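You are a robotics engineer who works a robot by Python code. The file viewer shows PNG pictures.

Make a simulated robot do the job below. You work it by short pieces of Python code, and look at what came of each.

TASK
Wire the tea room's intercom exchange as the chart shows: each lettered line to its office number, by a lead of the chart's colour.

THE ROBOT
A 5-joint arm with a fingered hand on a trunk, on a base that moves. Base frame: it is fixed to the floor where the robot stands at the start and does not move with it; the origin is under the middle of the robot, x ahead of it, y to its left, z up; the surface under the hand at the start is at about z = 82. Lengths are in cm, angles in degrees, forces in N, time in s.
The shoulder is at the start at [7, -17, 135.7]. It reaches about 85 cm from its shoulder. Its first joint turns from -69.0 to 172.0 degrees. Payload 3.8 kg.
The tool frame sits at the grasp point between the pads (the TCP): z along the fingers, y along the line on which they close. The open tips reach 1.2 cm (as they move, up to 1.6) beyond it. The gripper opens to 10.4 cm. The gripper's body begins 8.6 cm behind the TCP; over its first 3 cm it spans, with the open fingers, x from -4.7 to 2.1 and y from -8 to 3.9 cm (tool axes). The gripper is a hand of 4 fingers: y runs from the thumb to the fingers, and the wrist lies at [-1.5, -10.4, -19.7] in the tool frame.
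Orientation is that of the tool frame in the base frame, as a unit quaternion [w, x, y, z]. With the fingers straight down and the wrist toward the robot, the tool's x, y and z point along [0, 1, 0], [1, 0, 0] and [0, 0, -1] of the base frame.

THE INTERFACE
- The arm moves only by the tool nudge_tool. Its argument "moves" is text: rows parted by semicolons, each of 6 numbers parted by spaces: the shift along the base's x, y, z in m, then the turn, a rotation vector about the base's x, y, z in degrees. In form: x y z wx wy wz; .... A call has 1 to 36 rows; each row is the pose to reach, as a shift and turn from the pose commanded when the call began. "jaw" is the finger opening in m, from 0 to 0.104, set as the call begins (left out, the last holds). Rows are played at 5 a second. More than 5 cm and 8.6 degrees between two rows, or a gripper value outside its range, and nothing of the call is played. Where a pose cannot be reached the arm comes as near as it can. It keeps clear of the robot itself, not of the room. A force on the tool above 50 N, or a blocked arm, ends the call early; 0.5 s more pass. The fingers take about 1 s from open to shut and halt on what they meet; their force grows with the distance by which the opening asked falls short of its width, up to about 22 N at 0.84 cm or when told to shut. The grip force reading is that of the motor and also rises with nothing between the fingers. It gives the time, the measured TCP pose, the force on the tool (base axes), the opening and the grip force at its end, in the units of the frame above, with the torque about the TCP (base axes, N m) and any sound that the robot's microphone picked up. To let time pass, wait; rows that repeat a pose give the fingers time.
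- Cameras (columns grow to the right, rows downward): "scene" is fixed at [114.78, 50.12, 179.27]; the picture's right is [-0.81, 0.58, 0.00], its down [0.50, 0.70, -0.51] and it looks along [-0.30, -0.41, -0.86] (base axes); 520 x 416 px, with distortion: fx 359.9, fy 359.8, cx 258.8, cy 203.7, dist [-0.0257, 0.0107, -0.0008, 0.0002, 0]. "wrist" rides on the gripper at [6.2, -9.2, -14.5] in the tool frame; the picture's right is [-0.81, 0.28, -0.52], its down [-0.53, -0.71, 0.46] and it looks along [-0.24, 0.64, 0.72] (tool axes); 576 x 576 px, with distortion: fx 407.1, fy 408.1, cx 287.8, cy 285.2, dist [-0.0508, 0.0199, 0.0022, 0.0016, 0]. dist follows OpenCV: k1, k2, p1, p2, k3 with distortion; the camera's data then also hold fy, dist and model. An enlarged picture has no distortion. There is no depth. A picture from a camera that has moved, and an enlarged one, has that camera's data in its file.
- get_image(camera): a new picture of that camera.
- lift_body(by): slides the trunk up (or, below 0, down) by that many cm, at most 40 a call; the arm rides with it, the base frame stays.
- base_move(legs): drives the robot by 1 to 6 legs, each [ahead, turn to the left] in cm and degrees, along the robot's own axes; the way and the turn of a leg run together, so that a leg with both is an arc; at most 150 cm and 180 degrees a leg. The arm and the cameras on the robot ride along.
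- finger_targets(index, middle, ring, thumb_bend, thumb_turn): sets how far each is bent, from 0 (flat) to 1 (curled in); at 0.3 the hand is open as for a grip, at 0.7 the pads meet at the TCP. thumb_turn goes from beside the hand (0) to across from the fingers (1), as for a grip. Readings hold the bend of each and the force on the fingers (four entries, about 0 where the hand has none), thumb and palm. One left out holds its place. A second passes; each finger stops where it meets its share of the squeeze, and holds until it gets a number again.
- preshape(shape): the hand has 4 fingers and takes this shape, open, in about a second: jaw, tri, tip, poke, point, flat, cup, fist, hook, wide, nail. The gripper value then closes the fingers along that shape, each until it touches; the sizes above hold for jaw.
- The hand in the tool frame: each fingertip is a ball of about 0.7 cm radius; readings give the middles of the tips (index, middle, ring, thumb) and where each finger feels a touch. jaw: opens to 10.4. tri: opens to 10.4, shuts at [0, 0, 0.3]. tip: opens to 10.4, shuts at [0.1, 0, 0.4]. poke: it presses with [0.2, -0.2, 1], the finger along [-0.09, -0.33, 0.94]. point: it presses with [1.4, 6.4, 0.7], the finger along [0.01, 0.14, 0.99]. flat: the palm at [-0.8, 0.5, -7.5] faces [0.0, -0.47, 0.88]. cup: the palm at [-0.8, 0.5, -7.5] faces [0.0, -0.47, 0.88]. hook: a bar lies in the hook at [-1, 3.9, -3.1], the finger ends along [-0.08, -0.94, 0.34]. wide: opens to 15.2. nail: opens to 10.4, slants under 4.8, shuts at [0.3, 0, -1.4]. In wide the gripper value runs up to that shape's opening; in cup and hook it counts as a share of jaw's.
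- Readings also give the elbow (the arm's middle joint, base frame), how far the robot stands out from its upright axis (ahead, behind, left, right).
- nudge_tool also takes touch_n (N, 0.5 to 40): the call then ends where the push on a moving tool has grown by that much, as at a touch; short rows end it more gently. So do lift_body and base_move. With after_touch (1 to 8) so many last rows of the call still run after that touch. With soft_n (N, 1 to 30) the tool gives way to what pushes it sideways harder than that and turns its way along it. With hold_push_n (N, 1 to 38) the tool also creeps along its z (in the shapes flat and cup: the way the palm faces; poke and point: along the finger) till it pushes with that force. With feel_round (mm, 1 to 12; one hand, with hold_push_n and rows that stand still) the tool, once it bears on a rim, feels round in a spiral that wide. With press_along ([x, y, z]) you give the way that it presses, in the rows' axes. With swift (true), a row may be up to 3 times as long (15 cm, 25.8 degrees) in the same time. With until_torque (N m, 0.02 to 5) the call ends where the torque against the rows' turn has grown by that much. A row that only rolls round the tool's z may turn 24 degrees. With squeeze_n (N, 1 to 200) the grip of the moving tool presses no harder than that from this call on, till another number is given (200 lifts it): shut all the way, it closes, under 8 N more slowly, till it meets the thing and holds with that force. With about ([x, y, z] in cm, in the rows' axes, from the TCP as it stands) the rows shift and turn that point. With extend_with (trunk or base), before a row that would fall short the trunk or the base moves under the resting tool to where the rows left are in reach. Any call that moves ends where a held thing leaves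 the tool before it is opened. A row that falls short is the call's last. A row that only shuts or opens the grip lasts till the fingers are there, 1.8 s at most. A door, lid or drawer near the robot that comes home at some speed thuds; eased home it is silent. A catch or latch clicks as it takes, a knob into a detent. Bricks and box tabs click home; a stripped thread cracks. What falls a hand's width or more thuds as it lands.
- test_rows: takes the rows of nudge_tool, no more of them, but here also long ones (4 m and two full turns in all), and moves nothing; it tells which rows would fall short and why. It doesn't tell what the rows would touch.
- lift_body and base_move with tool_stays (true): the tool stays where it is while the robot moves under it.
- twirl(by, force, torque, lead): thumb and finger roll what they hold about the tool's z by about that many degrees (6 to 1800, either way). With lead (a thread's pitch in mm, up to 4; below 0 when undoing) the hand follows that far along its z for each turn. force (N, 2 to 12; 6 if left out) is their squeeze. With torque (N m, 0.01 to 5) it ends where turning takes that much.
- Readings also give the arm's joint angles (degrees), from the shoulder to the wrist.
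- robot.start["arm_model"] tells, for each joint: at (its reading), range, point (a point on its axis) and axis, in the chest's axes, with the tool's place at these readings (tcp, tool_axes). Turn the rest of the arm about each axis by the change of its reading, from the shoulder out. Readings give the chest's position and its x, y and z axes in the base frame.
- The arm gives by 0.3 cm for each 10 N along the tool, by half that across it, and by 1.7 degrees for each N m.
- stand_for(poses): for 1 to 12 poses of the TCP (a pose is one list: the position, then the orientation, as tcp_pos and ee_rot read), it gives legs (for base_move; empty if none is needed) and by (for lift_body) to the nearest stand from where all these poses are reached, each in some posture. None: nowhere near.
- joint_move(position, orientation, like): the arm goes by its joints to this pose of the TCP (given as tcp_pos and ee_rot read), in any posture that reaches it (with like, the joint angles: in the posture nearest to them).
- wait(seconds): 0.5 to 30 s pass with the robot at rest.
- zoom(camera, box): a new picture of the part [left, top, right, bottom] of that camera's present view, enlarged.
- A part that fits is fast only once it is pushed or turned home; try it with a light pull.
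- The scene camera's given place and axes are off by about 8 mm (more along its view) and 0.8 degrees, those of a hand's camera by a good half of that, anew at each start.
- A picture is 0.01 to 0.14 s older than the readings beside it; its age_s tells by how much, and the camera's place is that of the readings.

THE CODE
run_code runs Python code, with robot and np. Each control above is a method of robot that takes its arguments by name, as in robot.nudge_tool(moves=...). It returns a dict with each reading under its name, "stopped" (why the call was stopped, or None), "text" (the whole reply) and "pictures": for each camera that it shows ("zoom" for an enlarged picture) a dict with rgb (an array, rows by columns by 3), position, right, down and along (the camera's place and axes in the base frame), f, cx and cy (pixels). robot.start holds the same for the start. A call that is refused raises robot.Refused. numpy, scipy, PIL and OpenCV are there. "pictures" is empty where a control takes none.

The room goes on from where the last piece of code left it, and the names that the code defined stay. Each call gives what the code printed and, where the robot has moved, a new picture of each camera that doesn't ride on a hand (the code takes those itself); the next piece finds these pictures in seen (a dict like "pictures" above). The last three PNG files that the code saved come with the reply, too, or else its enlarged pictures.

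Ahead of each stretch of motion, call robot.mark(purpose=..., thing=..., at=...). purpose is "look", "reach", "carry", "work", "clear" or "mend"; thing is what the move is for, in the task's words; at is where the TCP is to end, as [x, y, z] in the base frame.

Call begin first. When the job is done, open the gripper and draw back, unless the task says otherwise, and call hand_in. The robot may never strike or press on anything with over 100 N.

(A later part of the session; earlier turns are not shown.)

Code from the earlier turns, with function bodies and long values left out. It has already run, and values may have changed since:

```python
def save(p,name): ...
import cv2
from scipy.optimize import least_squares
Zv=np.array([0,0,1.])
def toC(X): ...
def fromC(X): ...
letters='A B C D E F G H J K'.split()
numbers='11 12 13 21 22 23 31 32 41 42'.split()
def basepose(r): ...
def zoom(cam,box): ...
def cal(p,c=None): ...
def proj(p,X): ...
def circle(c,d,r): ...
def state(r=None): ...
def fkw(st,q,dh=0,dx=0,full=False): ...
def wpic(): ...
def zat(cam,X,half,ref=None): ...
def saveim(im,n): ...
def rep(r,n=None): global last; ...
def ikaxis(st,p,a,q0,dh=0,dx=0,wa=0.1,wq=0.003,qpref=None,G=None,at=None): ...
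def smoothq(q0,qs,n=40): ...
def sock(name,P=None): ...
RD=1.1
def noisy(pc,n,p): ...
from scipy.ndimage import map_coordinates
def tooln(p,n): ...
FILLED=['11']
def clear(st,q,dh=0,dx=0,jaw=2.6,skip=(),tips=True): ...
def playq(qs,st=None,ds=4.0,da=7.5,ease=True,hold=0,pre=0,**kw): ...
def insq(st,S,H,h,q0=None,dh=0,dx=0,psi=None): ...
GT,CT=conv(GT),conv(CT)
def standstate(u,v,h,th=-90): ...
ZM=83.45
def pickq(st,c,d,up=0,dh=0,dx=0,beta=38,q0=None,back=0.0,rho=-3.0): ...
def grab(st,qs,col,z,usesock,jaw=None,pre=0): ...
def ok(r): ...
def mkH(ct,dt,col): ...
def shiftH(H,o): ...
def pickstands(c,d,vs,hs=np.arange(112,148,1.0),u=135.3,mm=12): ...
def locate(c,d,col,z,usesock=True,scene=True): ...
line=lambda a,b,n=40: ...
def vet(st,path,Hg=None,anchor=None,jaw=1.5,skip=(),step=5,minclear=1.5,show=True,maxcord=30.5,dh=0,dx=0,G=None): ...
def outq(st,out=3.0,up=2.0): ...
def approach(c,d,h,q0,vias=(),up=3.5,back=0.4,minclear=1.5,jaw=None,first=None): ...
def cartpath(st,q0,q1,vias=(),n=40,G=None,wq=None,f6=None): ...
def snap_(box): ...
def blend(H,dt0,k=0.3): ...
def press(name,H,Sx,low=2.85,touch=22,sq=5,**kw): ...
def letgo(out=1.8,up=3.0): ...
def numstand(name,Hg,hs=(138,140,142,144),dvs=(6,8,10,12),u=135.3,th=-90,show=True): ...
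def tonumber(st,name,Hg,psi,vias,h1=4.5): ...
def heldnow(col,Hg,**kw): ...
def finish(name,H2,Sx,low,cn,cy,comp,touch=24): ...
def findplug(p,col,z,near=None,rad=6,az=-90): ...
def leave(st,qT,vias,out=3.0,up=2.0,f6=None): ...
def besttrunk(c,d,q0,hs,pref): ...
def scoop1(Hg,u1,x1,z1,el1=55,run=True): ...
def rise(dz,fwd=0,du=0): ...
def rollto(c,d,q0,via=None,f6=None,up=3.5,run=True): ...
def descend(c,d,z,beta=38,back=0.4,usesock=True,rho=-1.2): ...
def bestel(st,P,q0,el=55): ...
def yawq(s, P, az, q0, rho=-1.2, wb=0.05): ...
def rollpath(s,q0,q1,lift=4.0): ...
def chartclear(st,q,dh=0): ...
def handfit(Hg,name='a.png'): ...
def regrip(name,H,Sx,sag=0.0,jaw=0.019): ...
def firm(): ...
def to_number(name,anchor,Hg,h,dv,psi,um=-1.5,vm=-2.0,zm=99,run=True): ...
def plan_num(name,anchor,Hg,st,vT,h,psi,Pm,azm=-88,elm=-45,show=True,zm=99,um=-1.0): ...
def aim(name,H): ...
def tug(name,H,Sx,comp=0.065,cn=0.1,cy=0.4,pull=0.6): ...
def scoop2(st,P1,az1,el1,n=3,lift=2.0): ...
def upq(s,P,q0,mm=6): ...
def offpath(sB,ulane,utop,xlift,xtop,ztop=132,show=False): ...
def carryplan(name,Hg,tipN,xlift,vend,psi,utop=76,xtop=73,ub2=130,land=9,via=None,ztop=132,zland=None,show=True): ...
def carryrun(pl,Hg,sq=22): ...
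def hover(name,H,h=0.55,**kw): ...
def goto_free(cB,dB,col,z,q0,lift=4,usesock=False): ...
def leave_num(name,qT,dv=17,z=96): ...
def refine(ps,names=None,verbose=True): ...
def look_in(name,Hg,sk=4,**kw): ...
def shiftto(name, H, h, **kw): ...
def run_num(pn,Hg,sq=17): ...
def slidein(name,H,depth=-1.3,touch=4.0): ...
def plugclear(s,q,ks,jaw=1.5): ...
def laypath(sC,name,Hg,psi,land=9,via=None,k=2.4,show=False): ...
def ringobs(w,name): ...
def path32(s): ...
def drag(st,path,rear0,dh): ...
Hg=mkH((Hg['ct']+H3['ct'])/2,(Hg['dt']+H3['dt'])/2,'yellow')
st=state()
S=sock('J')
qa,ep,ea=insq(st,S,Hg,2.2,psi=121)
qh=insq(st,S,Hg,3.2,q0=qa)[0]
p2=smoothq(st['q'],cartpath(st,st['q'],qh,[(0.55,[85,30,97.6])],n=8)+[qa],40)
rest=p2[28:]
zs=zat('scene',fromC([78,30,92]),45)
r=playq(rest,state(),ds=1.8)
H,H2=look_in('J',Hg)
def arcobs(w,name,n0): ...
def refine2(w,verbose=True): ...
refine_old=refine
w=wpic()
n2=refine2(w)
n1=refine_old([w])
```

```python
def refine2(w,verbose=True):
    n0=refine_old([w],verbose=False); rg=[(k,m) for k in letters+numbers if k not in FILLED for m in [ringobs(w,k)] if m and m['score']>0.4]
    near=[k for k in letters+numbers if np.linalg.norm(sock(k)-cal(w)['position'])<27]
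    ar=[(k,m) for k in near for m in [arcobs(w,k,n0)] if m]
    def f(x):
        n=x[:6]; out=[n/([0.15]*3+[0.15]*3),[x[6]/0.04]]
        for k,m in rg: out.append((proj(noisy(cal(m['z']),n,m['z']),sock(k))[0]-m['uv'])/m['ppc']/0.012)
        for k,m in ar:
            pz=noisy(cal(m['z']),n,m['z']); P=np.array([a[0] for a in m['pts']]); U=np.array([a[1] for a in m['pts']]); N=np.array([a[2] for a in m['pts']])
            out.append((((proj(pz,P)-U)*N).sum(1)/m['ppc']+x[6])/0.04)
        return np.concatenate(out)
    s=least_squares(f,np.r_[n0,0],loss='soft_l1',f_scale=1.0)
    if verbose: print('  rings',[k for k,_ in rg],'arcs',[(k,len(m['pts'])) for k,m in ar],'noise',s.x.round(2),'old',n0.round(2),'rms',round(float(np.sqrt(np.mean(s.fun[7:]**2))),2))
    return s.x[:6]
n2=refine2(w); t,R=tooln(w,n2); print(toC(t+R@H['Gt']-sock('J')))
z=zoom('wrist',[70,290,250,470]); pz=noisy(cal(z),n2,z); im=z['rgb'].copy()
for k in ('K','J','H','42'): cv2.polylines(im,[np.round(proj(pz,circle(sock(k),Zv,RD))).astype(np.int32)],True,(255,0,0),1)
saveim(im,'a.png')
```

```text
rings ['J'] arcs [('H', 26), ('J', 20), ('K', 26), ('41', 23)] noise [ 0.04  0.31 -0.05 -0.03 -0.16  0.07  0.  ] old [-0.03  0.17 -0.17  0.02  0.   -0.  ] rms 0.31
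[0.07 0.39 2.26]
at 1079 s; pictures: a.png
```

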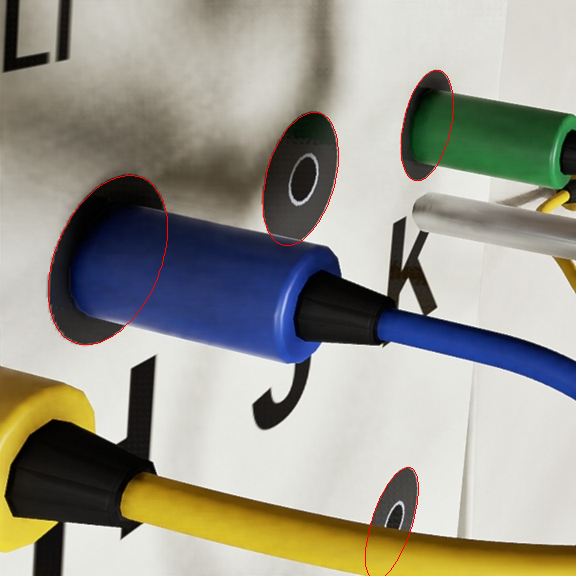

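```python
def refine(ps,names=None,verbose=True): return refine2(ps[0],verbose)
H,H2=look_in('J',Hg)
Hm=shiftH(H,0.08); print(toC(Hm['tip']-sock('J')),Hm['ct'])
robot.mark(purpose='work',thing='yellow plug into line J',at=[round(float(x),1) for x in sock('J')+Zv*3])
H,H2=hover('J',Hm,h=0.5); aim('J',H2)
```

```text
rings ['J'] arcs [('H', 26), ('J', 20), ('K', 26), ('41', 25)] noise [ 0.04  0.31 -0.05 -0.03 -0.17  0.07  0.  ] old [-0.03  0.17 -0.17  0.02  0.   -0.  ] rms 0.3
  scores [69, 69, 66, 66, 66, 41, 35, 35, 29, 20]
  fit: edges [array([25, 16,  6,  5])] cost 1.5 dims 
  in hand [ 0.27 -0.04  1.02] [ 0.81 -0.04  0.59] angle 36.0
  tip - socket [0.07 0.39 2.26] [ 0.01  0.03 -1.  ]
    -0.35 71 20 [0.06 0.37 2.25] [ 0.01  0.03 -1.  ] [ 0.27 -0.03  1.05]
    0 69 21 [0.06 0.37 2.25] [ 0.01  0.04 -1.  ] [ 0.26 -0.03  1.05]
    0.35 73 18 [-0.03  0.21  2.16] [ 0.02  0.05 -1.  ] [0.2  0.11 1.29]
  tip - socket [0.06 0.37 2.25] [ 0.01  0.04 -1.  ] [ 0.27 -0.03  1.05] [ 0.81 -0.04  0.59]
[0.03 0.32 2.24] [ 0.25 -0.01  1.08]
  path [-19.  48.  92. -13. -13.] [-18.  46.  90. -13. -15.] err 0.0 margin 47
[3] t=1081.0 stop=None tcpC=[79.87 33.9  92.75] F=[1.0, 0.0, -0.3] M=[0.01, 0.01, 0.01] w=0.87 g=8.7 q=[-18.4  46.   90.2 -12.4 -15. ] base=[129.1  80.3 -90.1 139.4]
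   ['finger forces: [8.2, 0.0, 0.0, 0.0, 8.5, 0.1]', 'touch: [[0.0, 0.86, 0.54], -, -, [-0.02, -0.63, 0.39]]']
   miss [-0.25 -0.23  0.05] [ 0.15 -0.05 -0.05]
  rings ['J'] arcs [('G', 20), ('H', 26), ('J', 17), ('K', 26), ('41', 23)] noise [ 0.02  0.26  0.05 -0.16 -0.07  0.11 -0.01] old [-0.06  0.08 -0.06  0.01  0.01 -0.  ] rms 0.6
  scores [94, 94, 94, 94, 83, 35, 34, 29, 23, 22]
  fit: edges [array([28, 19, 15,  5])] cost 2.0 dims 
  in hand [ 0.25 -0.04  1.03] [ 0.8  -0.04  0.59] angle 36.4
  tip - socket [-0.08  0.09  0.46] [-0.01  0.   -1.  ]
    -0.35 84 19 [0.12 0.56 0.47] [ 0.03  0.09 -1.  ] [ 0.3  -0.07  0.98]
    0 96 33 [-0.1   0.06  0.44] [-0.01  0.01 -1.  ] [0.23 0.01 1.1 ]
    0.35 96 33 [-0.1   0.05  0.43] [-0.01  0.01 -1.  ] [0.23 0.01 1.11]
  tip - socket [-0.1   0.05  0.43] [-0.01  0.01 -1.  ] [0.23 0.01 1.11] [ 0.81 -0.05  0.59]
at 1081 s; pictures: scene, a.png, b.png, c.png
```

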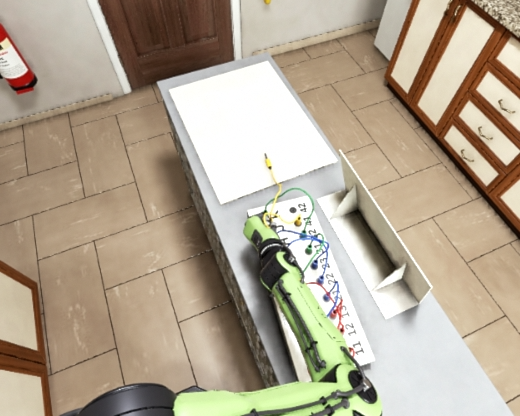

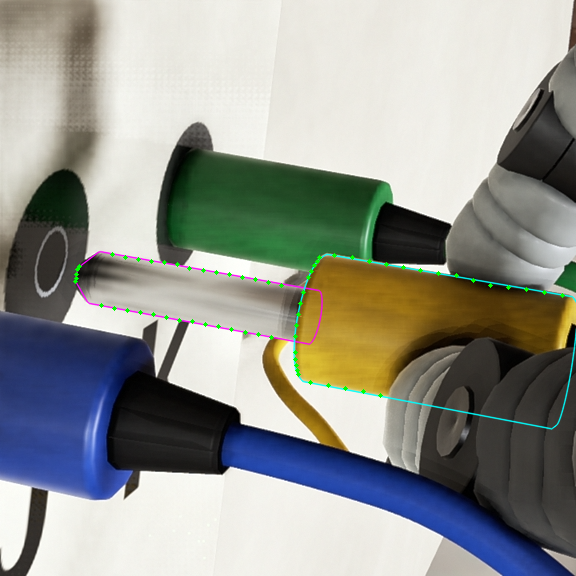

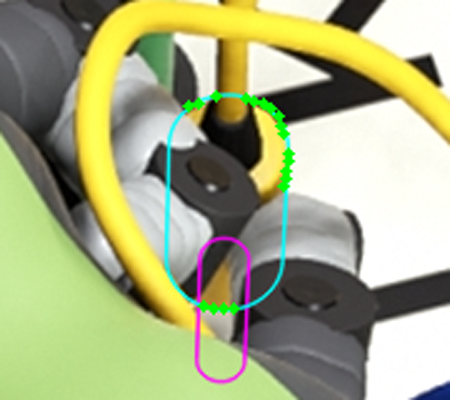

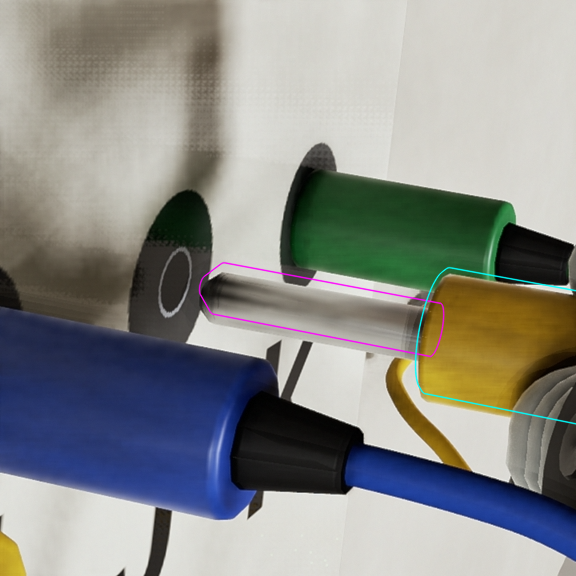

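```python
Sx=slidein('J',H2)
```

```text
path [-19.  46.  90. -10. -15.] [-17.  43.  86.  -9. -18.] err 0.0 margin 47
[9] t=1083.4 stop=None tcpC=[80.04 33.94 91.19] F=[1.0, -1.7, 3.0] M=[0.01, -0.02, -0.02] w=0.81 g=15.6 q=[-17.1  43.5  86.9  -9.6 -17.3] base=[129.1  80.3 -90.1 139.3]
   ['finger forces: [9.7, 0.0, 0.0, 0.0, 10.0, 0.0]', 'touch: [[-0.03, 0.76, 0.58], -, -, [-0.1, -0.61, 0.43]]']
[[0.13, 1.26, 0.37], [-0.82, -0.24, -5.86], [-2.57, -0.46, -6.63], [-0.02, -1.15, 0.35]]
  rings [] arcs [('G', 15), ('H', 23), ('J', 18), ('K', 20), ('41', 17)] noise [ 0.04  0.17  0.02 -0.19 -0.1   0.08 -0.01] old [0. 0. 0. 0. 0. 0.] rms 0.21
  gap 2.02 pinch - socket [0.46 0.28 3.95]
at 1083 s; pictures: scene, a.png
```

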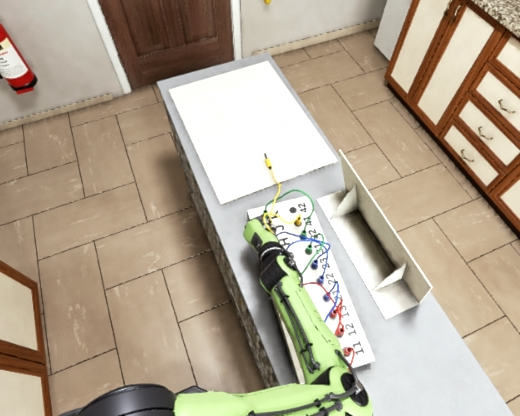

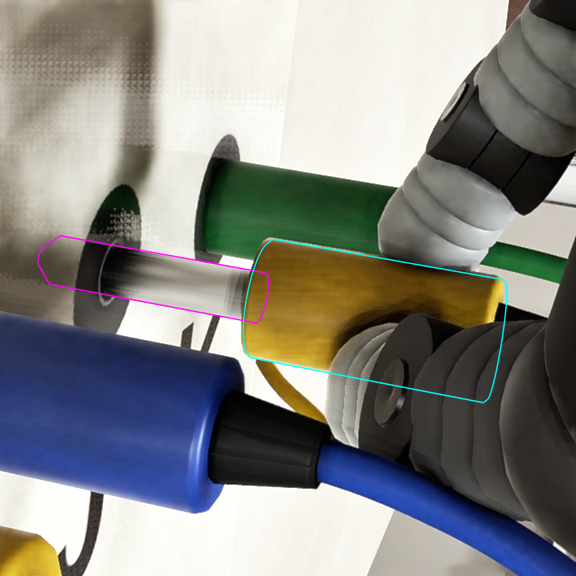

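```python
Sx=regrip('J',H2,Sx,sag=-0.1); save(zat('scene',sock('J')+Zv*5,22),'b.png')
```

```text
path [-17.  45.  88. -11. -16.] [-18.  47.  90. -12. -14.] err 0.0 margin 48
[5] t=1085.5 stop=None tcpC=[79.41 33.69 93.09] F=[-0.9, -0.4, -1.2] M=[-0.02, 0.0, -0.01] w=1.92 g=0.1 q=[-18.1  46.6  89.7 -11.7 -14.1] base=[129.   80.3 -90.1 139.3]
   ['finger forces: [0.0, 0.1, 0.1, 0.0, 0.0, 0.0]']
   miss [-0.3  -0.11 -0.03] [ 0.13 -0.02 -0.17]
  rings ['42'] arcs [('G', 18), ('H', 22), ('J', 17), ('K', 19), ('41', 23)] noise [ 0.06  0.29 -0.07 -0.06 -0.11  0.19  0.  ] old [ 0.02  0.19 -0.14  0.01  0.03 -0.03] rms 0.27
  gap 1.98 pinch - socket [0.01 0.06 5.77]
at 1086 s; pictures: scene, a.png, b.png
```

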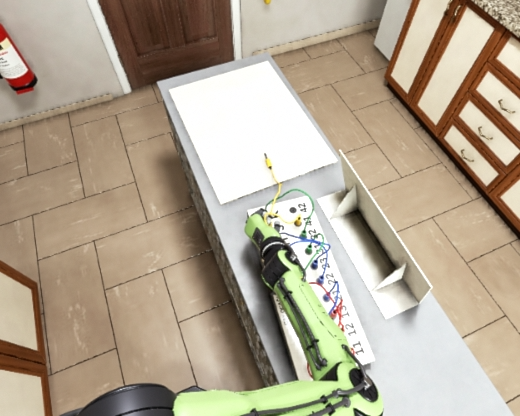

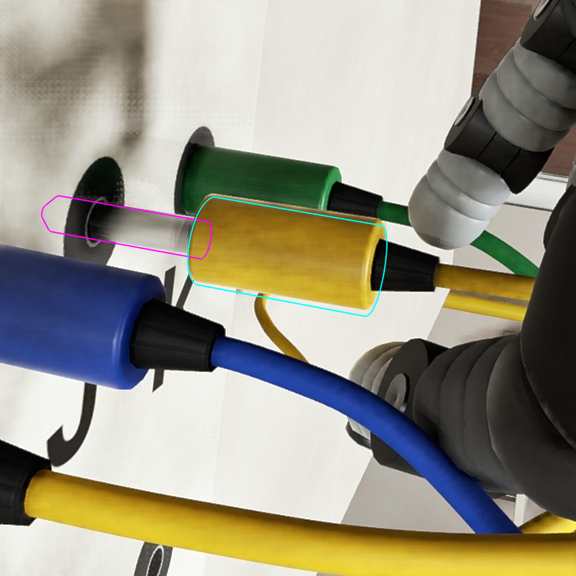

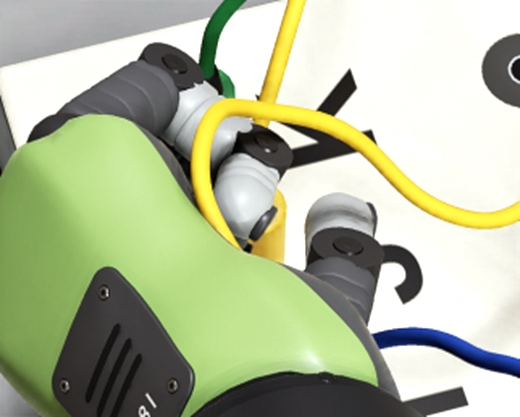

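```python
Sx=press('J',H2,Sx,low=2.4,touch=24,cn=0.1,cy=0.4)
```

```text
path [-18.  46.  90. -12. -14.] [-18.  46.  90. -12. -14.] err 0.0 margin 48
[6] t=1087.7 stop=None tcpC=[79.61 33.59 93.01] F=[0.0, -0.7, 1.7] M=[-0.02, 0.03, 0.02] w=0.0 g=4.9 q=[-18.   46.4  89.6 -11.6 -14.3] base=[129.1  80.3 -90.1 139.3]
   ['mean force: [0.2, -0.17, 1.16]', 'finger forces: [6.8, 0.0, 0.0, 0.0, 6.2, 0.0]', 'touch: [[0.31, 0.41, 0.43], -, -, [0.02, -0.27, 0.39]]']
   miss [-0.06 -0.25  0.08] [ 0.05  0.13 -0.  ]
[[0.21, 0.86, 0.52], [-0.86, -0.42, -5.66], [-2.52, -0.54, -6.28], [-0.02, -0.86, 0.41]]
[14] t=1090.9 stop=None tcpC=[79.6  33.64 90.57] F=[-0.1, 1.1, 22.6] M=[-0.12, 0.0, -0.04] w=0.0 g=5.3 q=[-15.2  41.9  83.1  -6.8 -18.8] base=[129.5  80.5 -90.1 139.4]
   ['finger forces: [17.6, 0.0, 0.1, 0.1, 7.8, 0.0]', 'touch: [[0.36, 0.64, 0.64], -, -, [-0.23, -0.13, 0.32]]', 'heard: snap']
   miss [ 0.08 -0.58  0.95] [-0.95  0.39  0.27]
[[0.12, 0.88, 0.53], [-0.86, -0.42, -5.66], [-2.52, -0.54, -6.28], [-0.42, -0.68, 0.32]]
  rings [] arcs [('G', 8), ('H', 9), ('J', 10), ('K', 15), ('41', 11)] noise [ 0.03  0.24 -0.02 -0.14 -0.    0.05  0.  ] old [0. 0. 0. 0. 0. 0.] rms 0.22
  gap -0.22 pinch - socket [ 0.08 -0.09  3.21]
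  force back,y 0.4 -1.0 offset back,y 0.01 0.12
at 1091 s; pictures: scene, a.png
```

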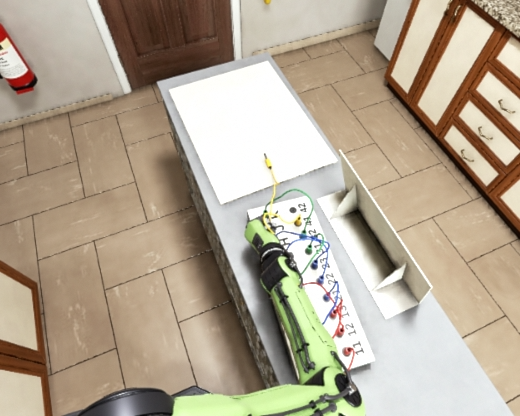

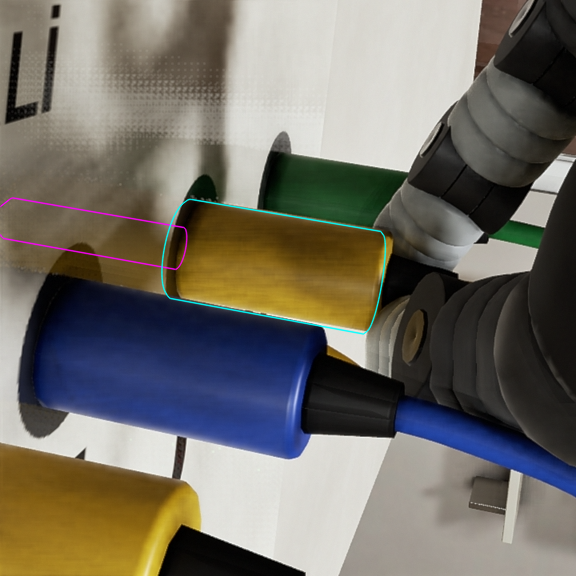

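```python
Sx=tug('J',H2,Sx,comp=0.055)
zs=zoom('scene',[232,140,312,204]); save(zs,'a.png')
cB,dB,E=findplug(zs,'yellow',ZM,near=fromC([69,8,ZM]),rad=5,az=-95)
pickstands(cB,dB,[40,42,44,46,48,50,52,54],u=129.1)
save(zat('scene',sock('J')+Zv*7,26),'c.png')
```

```text
[7] t=1092.3 stop=None tcpC=[79.3  33.66 91.52] F=[-0.3, -0.7, 1.0] M=[-0.02, 0.05, 0.03] w=0.0 g=3.0 q=[-16.6  44.1  86.7 -10.4 -16.2] base=[129.   80.1 -90.1 139.3]
   ['mean force: [-0.68, -1.51, -0.33]', 'finger forces: [2.8, 0.0, 0.0, 0.1, 2.3, 0.1]', 'touch: [[0.36, 0.41, 0.32], -, -, [0.43, -0.23, 0.38]]']
   miss [-0.59  0.38 -1.27] [ 1.07 -0.58 -0.9 ]
numpy/_core/fromnumeric.py:3860: RuntimeWarning: Mean of empty slice.
  return _methods._mean(a, axis=axis, dtype=dtype,
numpy/_core/_methods.py:144: RuntimeWarning: invalid value encountered in scalar divide
  ret = ret.dtype.type(ret / rcount)
  rings [] arcs [] noise [0. 0. 0. 0. 0. 0. 0.] old [0. 0. 0. 0. 0. 0.] rms nan
  gap 0.26 pinch - socket [-0.24 -0.24  4.42]
  found [69.31  9.45 83.45] az -95.3 [96, 94, 41, 37, 32]
   v46 h129 (129-130) m15 q[-37.  67.  95. -47. 157.]
   v48 h131 (129-132) m27 q[-27.  58.  89. -46. 145.]
   v50 h132 (130-133) m35 q[-20.  53.  85. -46. 137.]
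   v52 h132 (131-134) m39 q[-15.  51.  82. -46. 133.]
   v54 h133 (131-134) m45 q[ -9.  47.  77. -45. 127.]
at 1092 s; pictures: scene, b.png, a.png, c.png
```

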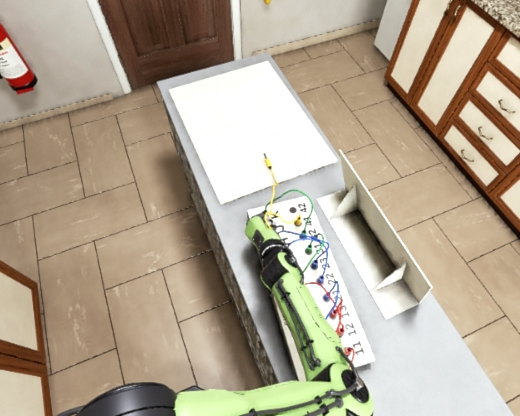

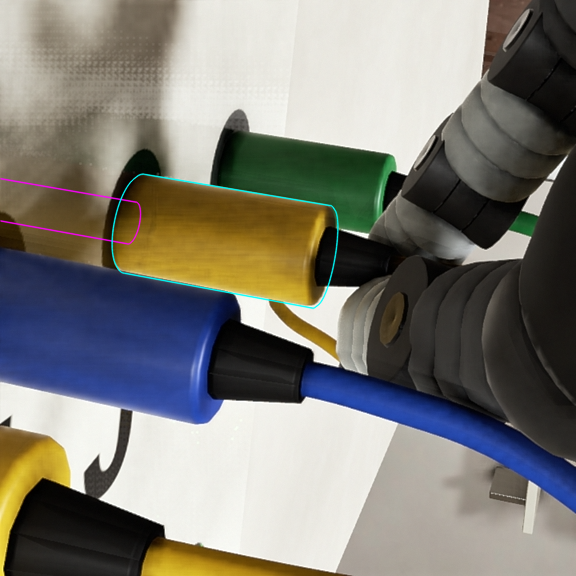

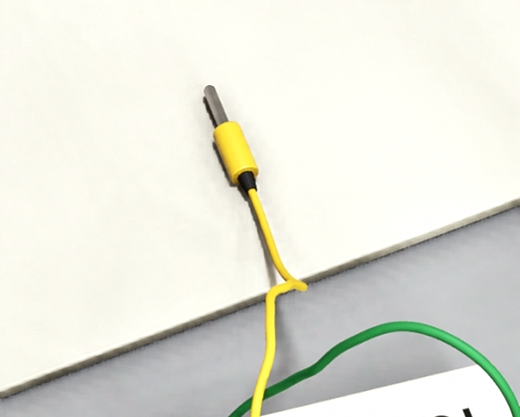

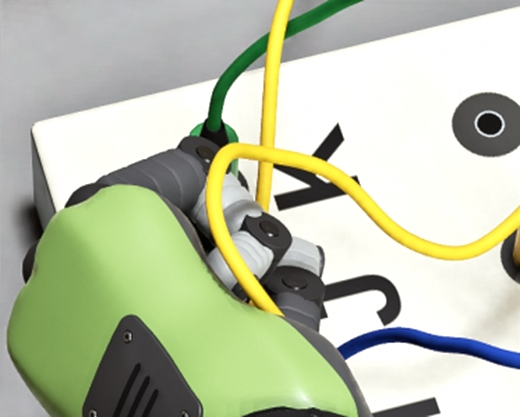

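```python
FILLED.append('J')
st=state(); q1=outq(st,2.6,1.8)
p,R=fkw(st,q1); P=toC(p+R@GT); q2=ikaxis(st,fromC(P+[4.5,-0.5,3]),-Zv,q1,wa=0,wq=np.array([.01,.03,.01,.01,.1]))[0]
path=smoothq(st['q'],[q1,q2],16); assert vet(st,path,jaw=2.4,skip=('J',),step=2,minclear=0.3)
print([plugclear(st,q,['K','H','J'],2.4) for q in [st['q']]+list(path[:8:2])])
robot.mark(purpose='clear',thing='plug in line J',at=[round(float(x),1) for x in fkw(st,path[-1])[0]])
r=playq(path,st,ds=1.8,ease=False,pre=2,jaw=0.025,squeeze_n=8); assert not r['stopped']
save(wpic(),'b.png'); save(zat('scene',fromC([77,30,92]),50),'a.png')
```

```text
[-18.  46.  88. -10. -15.] [78.9 33.6 91.5] az-94 el-87 ('H', 1.0, 7) m 48 
    [-20.  47.  89.  -9. -15.] [79.3 34.1 91.9] az-96 el-87 ('H', 1.0, 7) m 46 
    [-22.  48.  91.  -9. -14.] [79.9 34.4 92.3] az-97 el-87 ('H', 1.4, 7) m 44 
    [-23.  49.  93.  -9. -14.] [80.6 34.5 92.9] az-98 el-87 ('H', 1.4, 6) m 43 
    [-24.  50.  95.  -9. -14.] [81.6 34.5 93.5] az-99 el-87 ('H', 1.9, 6) m 42 
    [-25.  51.  97.  -9. -14.] [82.7 34.4 94.2] az-97 el-87 ('H', 2.7, 6) m 41 
    [-26.  51.  99.  -9. -14.] [84.  34.3 95.1] az-93 el-86 ('H', 3.9, 6) m 40 
    [-26.  52. 102. -10. -14.] [85.4 34.  96. ] az-88 el-86 ('H', 5.4, 6) m 40 
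  vet {'cl': 1.0, 'cord': 0.0, 'tip': 99.0, 'dq': 1.3, 'm': 39.8} OK
[{'K': (1.3, 0), 'H': (1.1, 8), 'J': (1.0, 6)}, {'K': (1.7, 0), 'H': (1.2, 7), 'J': (0.8, 0)}, {'K': (2.3, 0), 'H': (1.0, 7), 'J': (0.4, 0)}, {'K': (3.0, 0), 'H': (1.0, 7), 'J': (0.6, 0)}, {'K': (3.6, 0), 'H': (1.4, 7), 'J': (1.3, 0)}]
[7] t=1095.0 stop=None tcpC=[85.98 34.78 96.46] F=[-0.4, 0.1, -1.0] M=[0.01, 0.01, 0.01] w=2.2 g=0.0 q=[-26.2  51.6 102.4 -10.5 -14.1] base=[129.   80.3 -90.1 139.4]
   ['finger forces: [0.1, 0.0, 0.0, 0.0, 0.0, 0.1]']
   miss [0.15 0.12 0.14] [0.02 0.11 0.11]
at 1095 s; pictures: scene, b.png, a.png
```

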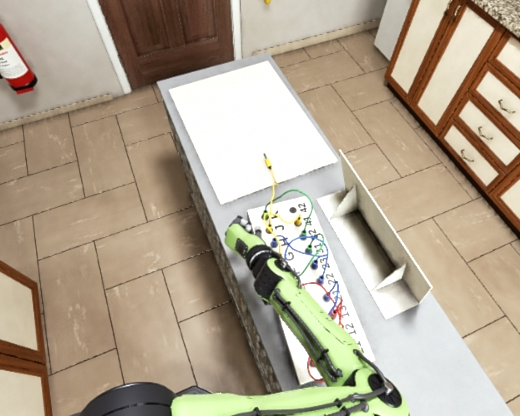

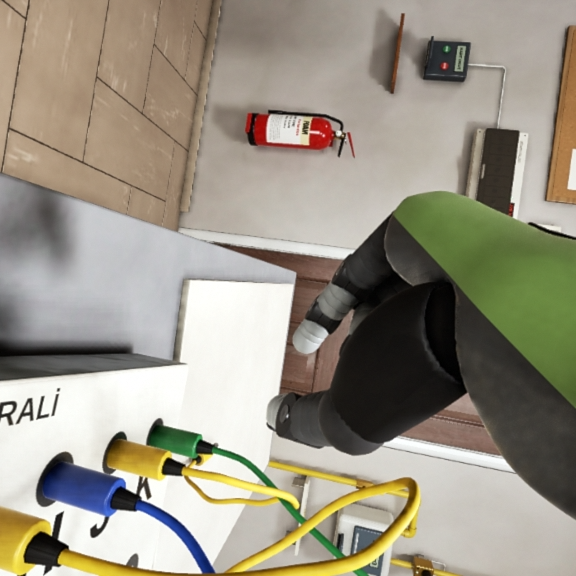

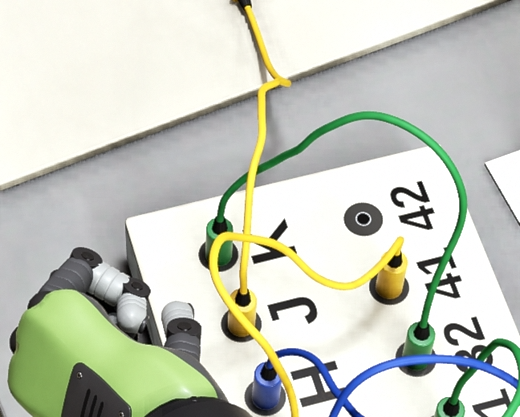

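```python
zs=zoom('scene',[232,140,312,204]); cB,dB,E=findplug(zs,'yellow',ZM,near=fromC([69,9,ZM]),rad=4,az=-95)
st=state()
print([clear(standstate(129.1,v,139.4),st['q']) for v in (75,70,62,55,47.5)])
s=standstate(129.1,47.5,139.4); s['q']=st['q']; sl=standstate(129.1,47.5,130.5)
qP,ep,er=pickq(sl,cB,dB,3.5,q0=np.array([-30,60,90,-46,148.]),back=0.4,rho=-1.0); print(qP.round(),er.round(1))
vet(s,line(s['q'],qP),jaw=2.6,step=5)
q,ep,er=pickq(sl,cB,dB,-0.2,q0=qP,back=0.4,rho=-1.0); p,R,pts=fkw(sl,q,0,0,True); print(q.round(),er.round(1),clear(sl,q,tips=False),toC(pts[3]).round(0),toC(pts[2]).round(0))
```

```text
found [69.34  9.46 83.45] az -95.0 [96, 95, 38, 37, 33]
[('K', 5.9, 6), ('K', 6.8, 6), ('H', 10.3, 21), ('K', 10.9, 21), ('table', 12.7, 6)]
[-39.  71.  97. -49. 160.] [-0.3  0.4  0.2]
    [-28.  54. 102. -15.   8.] [83.9  3.5 94.3] az-6 el-75 ('table', 10.5, 6) m 38 
    [-29.  56. 101. -20.  29.] [82.4  5.4 92.9] az-9 el-62 ('table', 9.0, 6) m 37 
    [-31.  59. 101. -25.  51.] [81.   7.  92.2] az-19 el-49 ('table', 8.3, 6) m 35 
    [-32.  61. 100. -30.  73.] [79.3  8.1 92. ] az-32 el-38 ('table', 8.1, 6) m 34 
    [-34.  64.  99. -35.  95.] [77.4  8.8 92.3] az-47 el-28 ('table', 8.5, 6) m 32 
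    [-35.  66.  99. -40. 117.] [75.1  9.2 93. ] az-62 el-19 ('table', 9.4, 6) m 31 
    [-37.  68.  98. -45. 138.] [72.4  9.5 94.2] az-78 el-10 ('table', 10.8, 6) m 29 
    [-39.  71.  97. -49. 160.] [69.4  9.9 95.8] az-95 el0 ('chart', 12.3, 16) m 12 
  vet {'cl': 8.1, 'cord': 0.0, 'tip': 99.0, 'dq': 4.4, 'm': 11.9} OK
[-30.  60.  91. -46. 148.] [ 1.2 -0.2 -0.6] ('table', 0.9, 13) [81. 22. 99.] [ 83.  46. 114.]
at 1095 s; pictures: 1799_zoom.png
```

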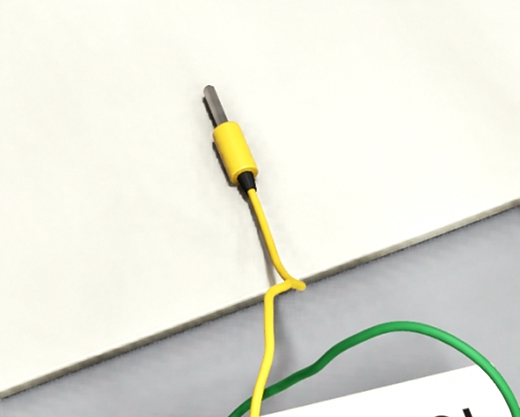

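```python
robot.mark(purpose='reach',thing='free plug of the yellow lead from line J',at=[round(float(x),1) for x in cB])
r=robot.base_move(legs=[[round(basepose(last)[1]-49,1),0]]); rep(r); assert not r['stopped']
h,q=besttrunk(cB,dB,[-24,56,87,-46,141],np.arange(128,135,0.5),131.5)
approach(cB,dB,h,q,jaw=0.026)
c3,d3=locate(cB,dB,'yellow',ZM,usesock=False); save(wpic(),'b.png')
st,qs,e=descend(c3,d3,ZM,usesock=False,rho=-0.8)
```

```text
[None] t=1097.5 stop=None tcpC=[86.03  3.07 96.49] F=[-0.1, -0.4, 0.1] M=[0.02, 0.02, -0.03] w=2.2 g=0.1 q=[-26.1  51.6 102.4 -10.4 -14.1] base=[129.1  48.7 -89.9 139.3]
   ['finger forces: [0.0, 0.0, 0.1, 0.0, 0.0, 0.0]']
  trunk 129.5 [-29.  61.  92. -48. 148.] [-0.1  0.   0. ] 24
  pre-pick [-39.  73.  98. -49. 161.] [-1.3  1.9  0.9]
  vet {'cl': 8.4, 'cord': 0.0, 'tip': 99.0, 'dq': 4.4, 'm': 11.1} OK
[23] t=1103.2 stop=None tcpC=[69.62 10.3  97.58] F=[-0.6, 0.0, -1.0] M=[0.0, 0.0, -0.01] w=2.3 g=0.0 q=[-39.1  73.3  98.  -48.8 161.7] base=[129.1  48.7 -89.9 139.2]
   ['finger forces: [0.0, 0.1, 0.0, 0.0, 0.1, 0.1]']
   miss [0.13 0.12 0.05] [-0.08  0.02  0.22]
[None] t=1105.0 stop=None tcpC=[69.6  10.25 87.94] F=[-0.4, -0.6, -0.8] M=[0.03, -0.01, -0.02] w=2.3 g=0.1 q=[-38.5  72.6  97.8 -48.8 160.8] base=[129.   49.  -89.9 129.6]
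   ['finger forces: [0.0, 0.0, 0.0, 0.0, 0.0, 0.0]']
  scores [82, 81, 81, 81, 81, 44, 42, 36, 18]
  fit: edges [array([28, 11, 15,  5])] cost 1.2 dims 
  moved by [-0.02 -0.27  0.  ] 0.4 now [69.32  9.19 83.45] -94.6
  from 3.72 side 0.19 [-27.  60.  91. -47. 145.] roll -1.0 yaw -0.0 pitch -0.1 ('table', 0.9, 13) margin 27
at 1105 s; pictures: scene, a.png, b.png
```

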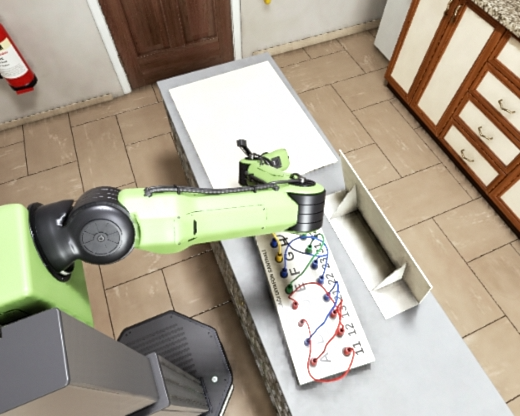

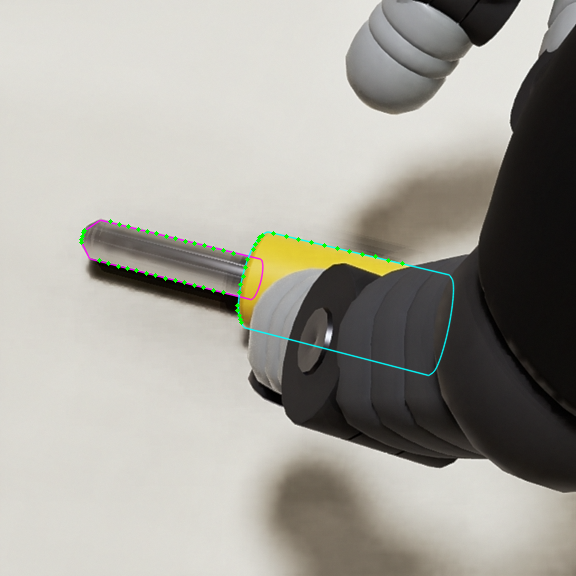

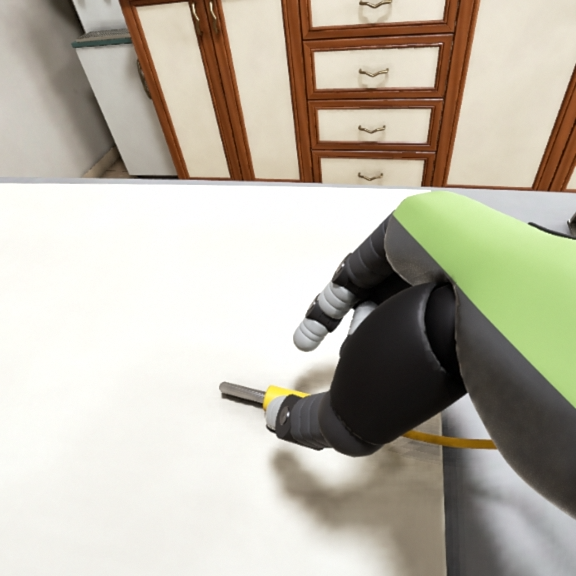

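```python
print(last['fingertips']); ft=last['fingertips']
ct,dt=grab(st,qs,'yellow',ZM,False,jaw=(0.03 if ft[0][1]<1.85 else None)); Hg=mkH(ct,dt,'yellow')
numstand('42',Hg,hs=(138,140,142,144),dvs=(8,10,12,15,18.7),u=129.1)
```

```text
[[-0.02, 2.0, 0.39], [-0.91, -0.42, -4.78], [-2.57, -0.78, -5.55], [-0.02, -2.07, 0.4]]
[18] t=1108.2 stop=stopped in row 14: the force on the tool changed by as much as was asked; the commanded pose now lies on the row's line, as far along as the tool got tcpC=[69.3   9.91 84.1 ] F=[0.4, -0.1, 0.2] M=[0.0, 0.0, -0.03] w=2.92 g=0.1 q=[-27.3  59.7  90.9 -48.  144.8] base=[129.   49.  -89.9 129.6]
   ['finger forces: [0.8, 0.0, 0.0, 0.1, 0.3, 0.0]', 'touch: [[-0.56, 2.12, 1.12], -, -, -]', "stopped in row 14: the force on the tool changed by as much as was asked; the commanded pose now lies on the row's line, as far along as the tool got"]
[[-0.02, 2.0, 0.39], [-0.91, -0.42, -4.78], [-2.57, -0.78, -5.55], [0.02, -2.1, 0.29]]
  grip point over the axis -0.12 rho -0.6
[5] t=1109.7 stop=None tcpC=[69.4   9.95 84.1 ] F=[0.4, -0.9, 3.3] M=[-0.01, -0.05, 0.0] w=0.95 g=7.7 q=[-27.3  59.6  90.8 -47.9 144.7] base=[129.   49.  -89.9 129.6]
   ['mean force: [0.1, -0.08, 2.63]', 'finger forces: [7.5, 0.0, 0.0, 0.1, 9.6, 0.0]', 'touch: [[0.09, 0.64, 0.45], -, -, [-0.07, -1.14, 0.62]]']
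   miss [ 0.07 -0.16  0.18] [-0.12  0.03  0.11]
[[0.07, 1.05, 0.42], [-0.88, -0.29, -5.15], [-2.51, -0.69, -5.97], [0.12, -1.38, 0.28]] contacts outward [0.01 0.38]
  scores [100, 99, 99, 99, 33, 28, 28, 21, 19, 16]
  fit: edges [array([28, 19, 15,  5])] cost 1.3 dims 
  in hand [ 0.35 -0.11  1.04] [0.79 0.03 0.61] angle 37.8 height 0.02 -0.003
  depth -0.15
   (138, 38.3, 30.0, 2, 1.3, ('K', 3.0, 9), array([-48.,  58., 104., -92.,  72.]))
   (138, 40.3, 28.0, 2, 0.0, ('K', 3.1, 9), array([-42.,  56., 102., -94.,  68.]))
   (138, 42.3, 24.0, 9, 0.0, ('K', 3.3, 9), array([-36.,  54., 100., -97.,  64.]))
   (138, 45.3, 16.0, 12, 0.0, ('panel', 3.3, 1), array([ -23.,   50.,   92., -103.,   59.]))
   (138, 49.0, -14.0, 3, 0.0, ('panel', 3.3, 1), array([   2.,   45.,   65., -112.,   59.]))
   (140, 38.3, 22.0, 10, 0.0, ('panel', 3.3, 1), array([-40.,  52.,  97., -94.,  69.]))
   (140, 40.3, 20.0, 15, 0.0, ('panel', 3.3, 1), array([-34.,  51.,  95., -96.,  66.]))
   (140, 42.3, 16.0, 16, 0.0, ('panel', 3.3, 1), array([-27.,  49.,  90., -99.,  63.]))
   (140, 45.3, 4.0, 10, 0.0, ('panel', 3.3, 1), array([ -14.,   46.,   80., -105.,   60.]))
   (142, 38.3, 14.0, 19, 0.0, ('panel', 3.3, 1), array([-33.,  48.,  89., -95.,  67.]))
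   (142, 40.3, 12.0, 17, 0.0, ('panel', 3.3, 1), array([-27.,  47.,  86., -98.,  65.]))
   (142, 42.3, 6.0, 15, 0.0, ('panel', 3.3, 1), array([ -20.,   45.,   80., -100.,   63.]))
   (142, 45.3, -8.0, 10, 0.0, ('panel', 3.3, 1), array([  -5.,   43.,   66., -105.,   62.]))
   (144, 38.3, 8.0, 20, 0.0, ('panel', 3.3, 1), array([-26.,  45.,  81., -95.,  66.]))
   (144, 40.3, 4.0, 17, 0.0, ('panel', 3.3, 1), array([-20.,  44.,  76., -98.,  65.]))
   (144, 42.3, -4.0, 15, 0.0, ('panel', 3.3, 1), array([ -12.,   43.,   68., -100.,   64.]))
at 1110 s; pictures: scene, b.png
```

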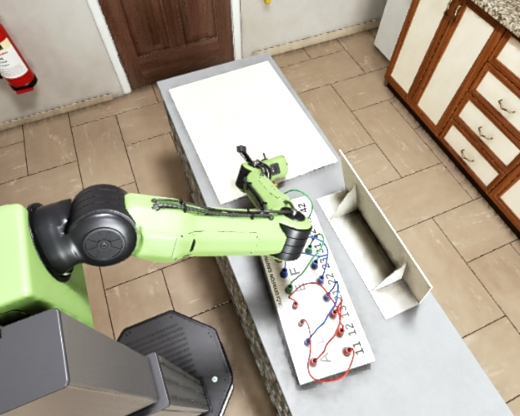

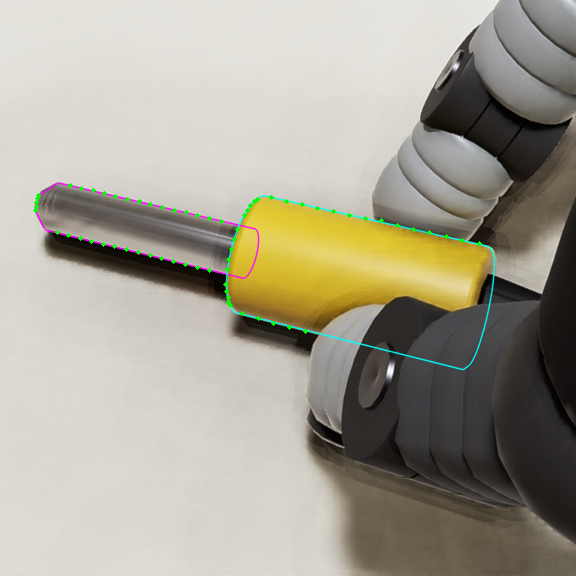

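```python
Hg=mkH(np.array([0.3,-0.08,1.02]),np.array([0.79,0.01,0.61]),'yellow')
st=state(); pn=plan_num('42','J',Hg,st,42.3,140.2,16,[71,17.5,94.5],azm=-92,elm=-42,zm=95,um=0)
```

```text
[-27.  59.  93. -54. 136.] [69.5 11.1 93.6] az-93 el-7 ('table', 10.3, 6) m 36  tip6.2 cord25
    [-27.  59.  95. -60. 127.] [69.8 12.5 93.6] az-91 el-15 ('table', 10.1, 6) m 39  tip5.5 cord24
    [-27.  59.  98. -66. 118.] [70.2 14.  93.7] az-90 el-23 ('table', 10.1, 6) m 39  tip4.9 cord23
    [-27.  58. 100. -72. 110.] [70.6 15.7 94. ] az-89 el-31 ('table', 10.3, 6) m 39  tip4.6 cord21
    [-27.  58. 102. -79. 101.] [71.  17.5 94.5] az-89 el-40 ('panel', 10.2, 6) m 36  tip4.4 cord20
  vet {'cl': 10.0, 'cord': 26.0, 'tip': 4.4, 'dq': 1.1, 'm': 28.4} OK
  vet {'cl': 10.7, 'cord': 25.9, 'tip': 4.4, 'dq': 0.0, 'm': 36.4} OK
    [-30.  60. 104. -81.  97.] [70.9 13.6 94.5] az-88 el-47 ('table', 10.7, 6) m 34  tip4.0 cord24
    [-34.  61. 106. -84.  92.] [70.8 16.5 94.6] az-88 el-55 ('table', 10.8, 6) m 31  tip3.7 cord22
    [-36.  61. 107. -87.  88.] [70.7 19.3 94.7] az-88 el-62 ('panel', 8.8, 6) m 28  tip3.4 cord20
    [-38.  61. 108. -91.  83.] [70.6 22.1 95. ] az-90 el-70 ('panel', 7.6, 6) m 24  tip3.4 cord19
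    [-40.  61. 108. -94.  77.] [70.6 24.8 95.3] az-94 el-77 ('panel', 7.2, 6) m 21  tip3.5 cord17
    [-41.  60. 108. -98.  72.] [70.6 27.2 95.8] az-106 el-84 ('41', 6.8, 6) m 17  tip3.9 cord17
    [ -41.   60.  108. -101.   66.] [70.5 29.4 96.4] az142 el-87 ('41', 5.8, 6) m 14  tip4.5 cord16
    [-40.  57. 104. -97.  67.] [70.4 30.3 93.9] az151 el-90 ('41', 3.3, 6) m 18  tip2.0 cord15
  vet {'cl': 3.3, 'cord': 25.5, 'tip': 2.0, 'dq': 1.5, 'm': 13.9} OK
at 1110 s; pictures: none, as the robot has not moved
```

```python
assert pn['good']; S=sock('42'); Sc=toC(S)
robot.mark(purpose='carry',thing='yellow lead, plug for office 42',at=[round(float(x),1) for x in S+Zv*7])
r=robot.lift_body(by=round(pn['dh'],1)); rep(r); ok(r)
r=playq(pn['p1'],state(),squeeze_n=17); ok(r)
r=robot.base_move(legs=[[round(basepose(last)[1]-42.3,1),0]]); rep(r); ok(r)
H3=handfit(Hg,'c.png'); Hg=mkH((Hg['ct']+H3['ct'])/2,(Hg['dt']+H3['dt'])/2,'yellow')
st=state(); P0=toC(st['p']); p2=tonumber(st,'42',Hg,16,[(0.55,[Sc[0],22.5,94.6])],h1=3.3); assert vet(st,p2,Hg,'J',maxcord=33.5,show=False)
k=next(i for i,q in enumerate(p2) if toC(fkw(st,q)[0])[1]>22)
r=playq(p2[:k+1],st,ds=3); ok(r); rest=p2[k+1:]
save(wpic(),'b.png'); save(zat('scene',fromC([73,28,92]),45),'a.png')
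```

```text
[None] t=1111.4 stop=None tcpC=[69.41 10.05 94.66] F=[-0.1, -0.6, 0.3] M=[-0.02, 0.01, -0.03] w=0.74 g=3.6 q=[-27.3  59.7  90.8 -47.8 144.8] base=[129.   48.8 -89.9 140.1]
   ['finger forces: [3.6, 0.0, 0.0, 0.0, 3.5, 0.0]', 'touch: [[0.05, 0.75, 0.58], -, -, [0.02, -0.79, 0.43]]']
[8] t=1114.0 stop=None tcpC=[71.35 17.21 95.14] F=[-0.7, -0.7, -1.2] M=[-0.02, 0.04, -0.04] w=0.78 g=7.1 q=[-26.8  58.1 102.3 -78.5 101.2] base=[129.   48.8 -89.9 140.1]
   ['finger forces: [8.0, 0.0, 0.0, 0.1, 7.8, 0.0]', 'touch: [[0.08, 0.63, 0.46], -, -, [-0.01, -0.79, 0.32]]']
   miss [0.02 0.01 0.06] [-0.13  0.02 -0.03]
[None] t=1115.6 stop=None tcpC=[71.32 11.06 95.16] F=[-0.8, -0.1, -0.7] M=[-0.01, 0.01, 0.01] w=0.78 g=7.3 q=[-26.9  58.2 102.2 -78.4 101.4] base=[129.1  42.7 -89.9 140.1]
   ['finger forces: [7.8, 0.1, 0.0, 0.1, 7.7, 0.0]', 'touch: [[-0.03, 0.5, 0.44], -, -, [-0.02, -0.8, 0.41]]']
  in hand [ 0.28 -0.07  1.13] [0.78 0.   0.62] depth -0.04
  vet {'cl': 3.3, 'cord': 25.2, 'tip': 2.0, 'dq': 1.3, 'm': 16.2} OK
[6] t=1117.2 stop=None tcpC=[71.19 22.15 95.13] F=[0.2, -0.5, -0.5] M=[0.02, -0.01, 0.05] w=0.88 g=7.6 q=[-39.1  61.3 107.6 -89.7  82.6] base=[129.2  42.5 -89.9 140.2]
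   ['finger forces: [8.0, 0.1, 0.1, 0.0, 7.6, 0.0]', 'touch: [[0.12, 0.61, 0.51], -, -, [0.06, -0.84, 0.46]]']
   miss [ 0.15  0.03 -0.  ] [-0.02  0.07  0.04]
at 1117 s; pictures: scene, c.png, b.png, a.png
```

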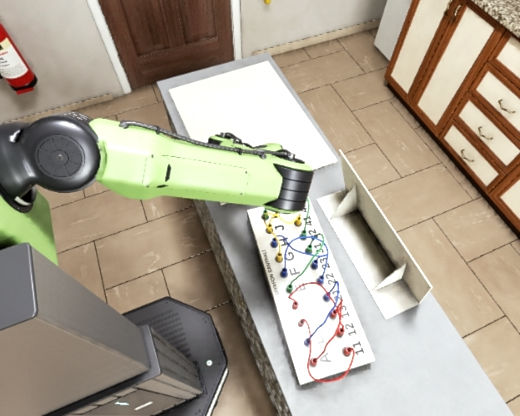

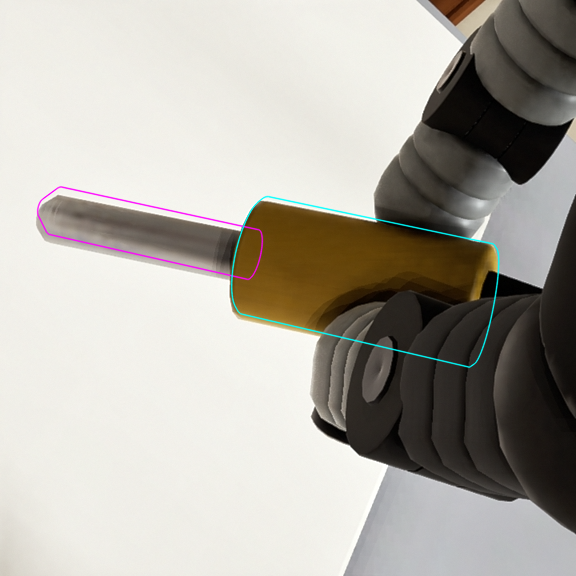

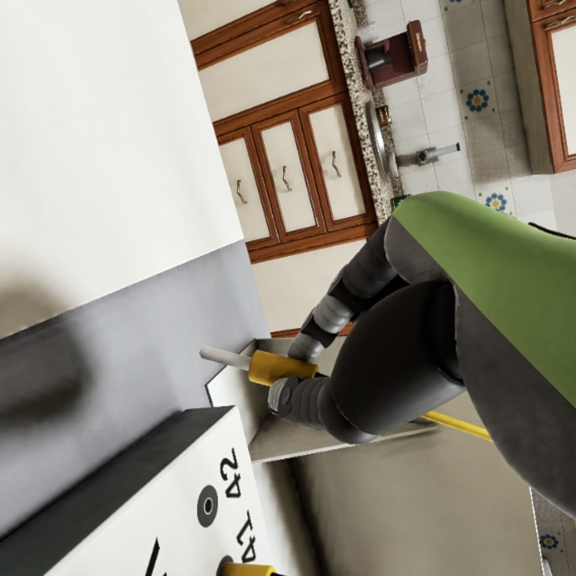

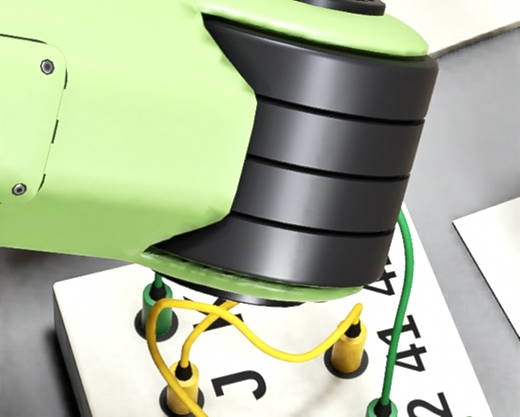

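```python
r=playq(rest,state(),ds=2.2); ok(r); print(r['fingertips'])
H,H2=look_in('42',Hg)
```

```text
[5] t=1118.6 stop=None tcpC=[70.94 29.41 94.31] F=[-0.3, 0.2, -0.4] M=[0.0, -0.02, 0.03] w=0.85 g=7.8 q=[-39.7  57.  104.2 -97.1  67. ] base=[129.2  42.5 -89.9 140.2]
   ['finger forces: [8.0, 0.1, 0.1, 0.1, 7.7, 0.0]', 'touch: [[0.16, 0.55, 0.43], -, -, [0.05, -0.78, 0.42]]']
   miss [-0.03 -0.17 -0.01] [0.04 0.01 0.15]
[[0.1, 1.15, 0.4], [-0.86, -0.17, -5.9], [-2.44, -0.38, -6.42], [0.06, -1.26, 0.27]]
  rings ['42'] arcs [('J', 14), ('32', 20), ('41', 26), ('42', 26)] noise [ 0.1   0.27  0.01  0.03  0.04  0.01 -0.  ] old [ 0.1   0.29  0.06  0.03 -0.02 -0.  ] rms 0.33
  scores [97, 94, 93, 93, 93, 43, 36, 36, 30, 28]
  fit: edges [array([28, 19, 15,  5])] cost 1.0 dims 
  in hand [ 0.36 -0.16  0.94] [0.78 0.02 0.62] angle 38.5
  tip - socket [ 0.2  -0.31  2.  ] [-0.02 -0.   -1.  ]
    -0.35 94 0 [ 0.34 -0.4   2.  ] [ 0.01 -0.02 -1.  ] [ 0.37 -0.17  0.93]
    0 97 0 [ 0.22 -0.32  2.  ] [-0.02 -0.   -1.  ] [ 0.37 -0.17  0.92]
    0.35 97 0 [ 0.21 -0.32  2.01] [-0.02  0.   -1.  ] [ 0.37 -0.17  0.92]
  tip - socket [ 0.21 -0.32  2.01] [-0.02  0.   -1.  ] [ 0.37 -0.17  0.92] [0.78 0.02 0.62]
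at 1119 s; pictures: scene, a.png, b.png, c.png
```

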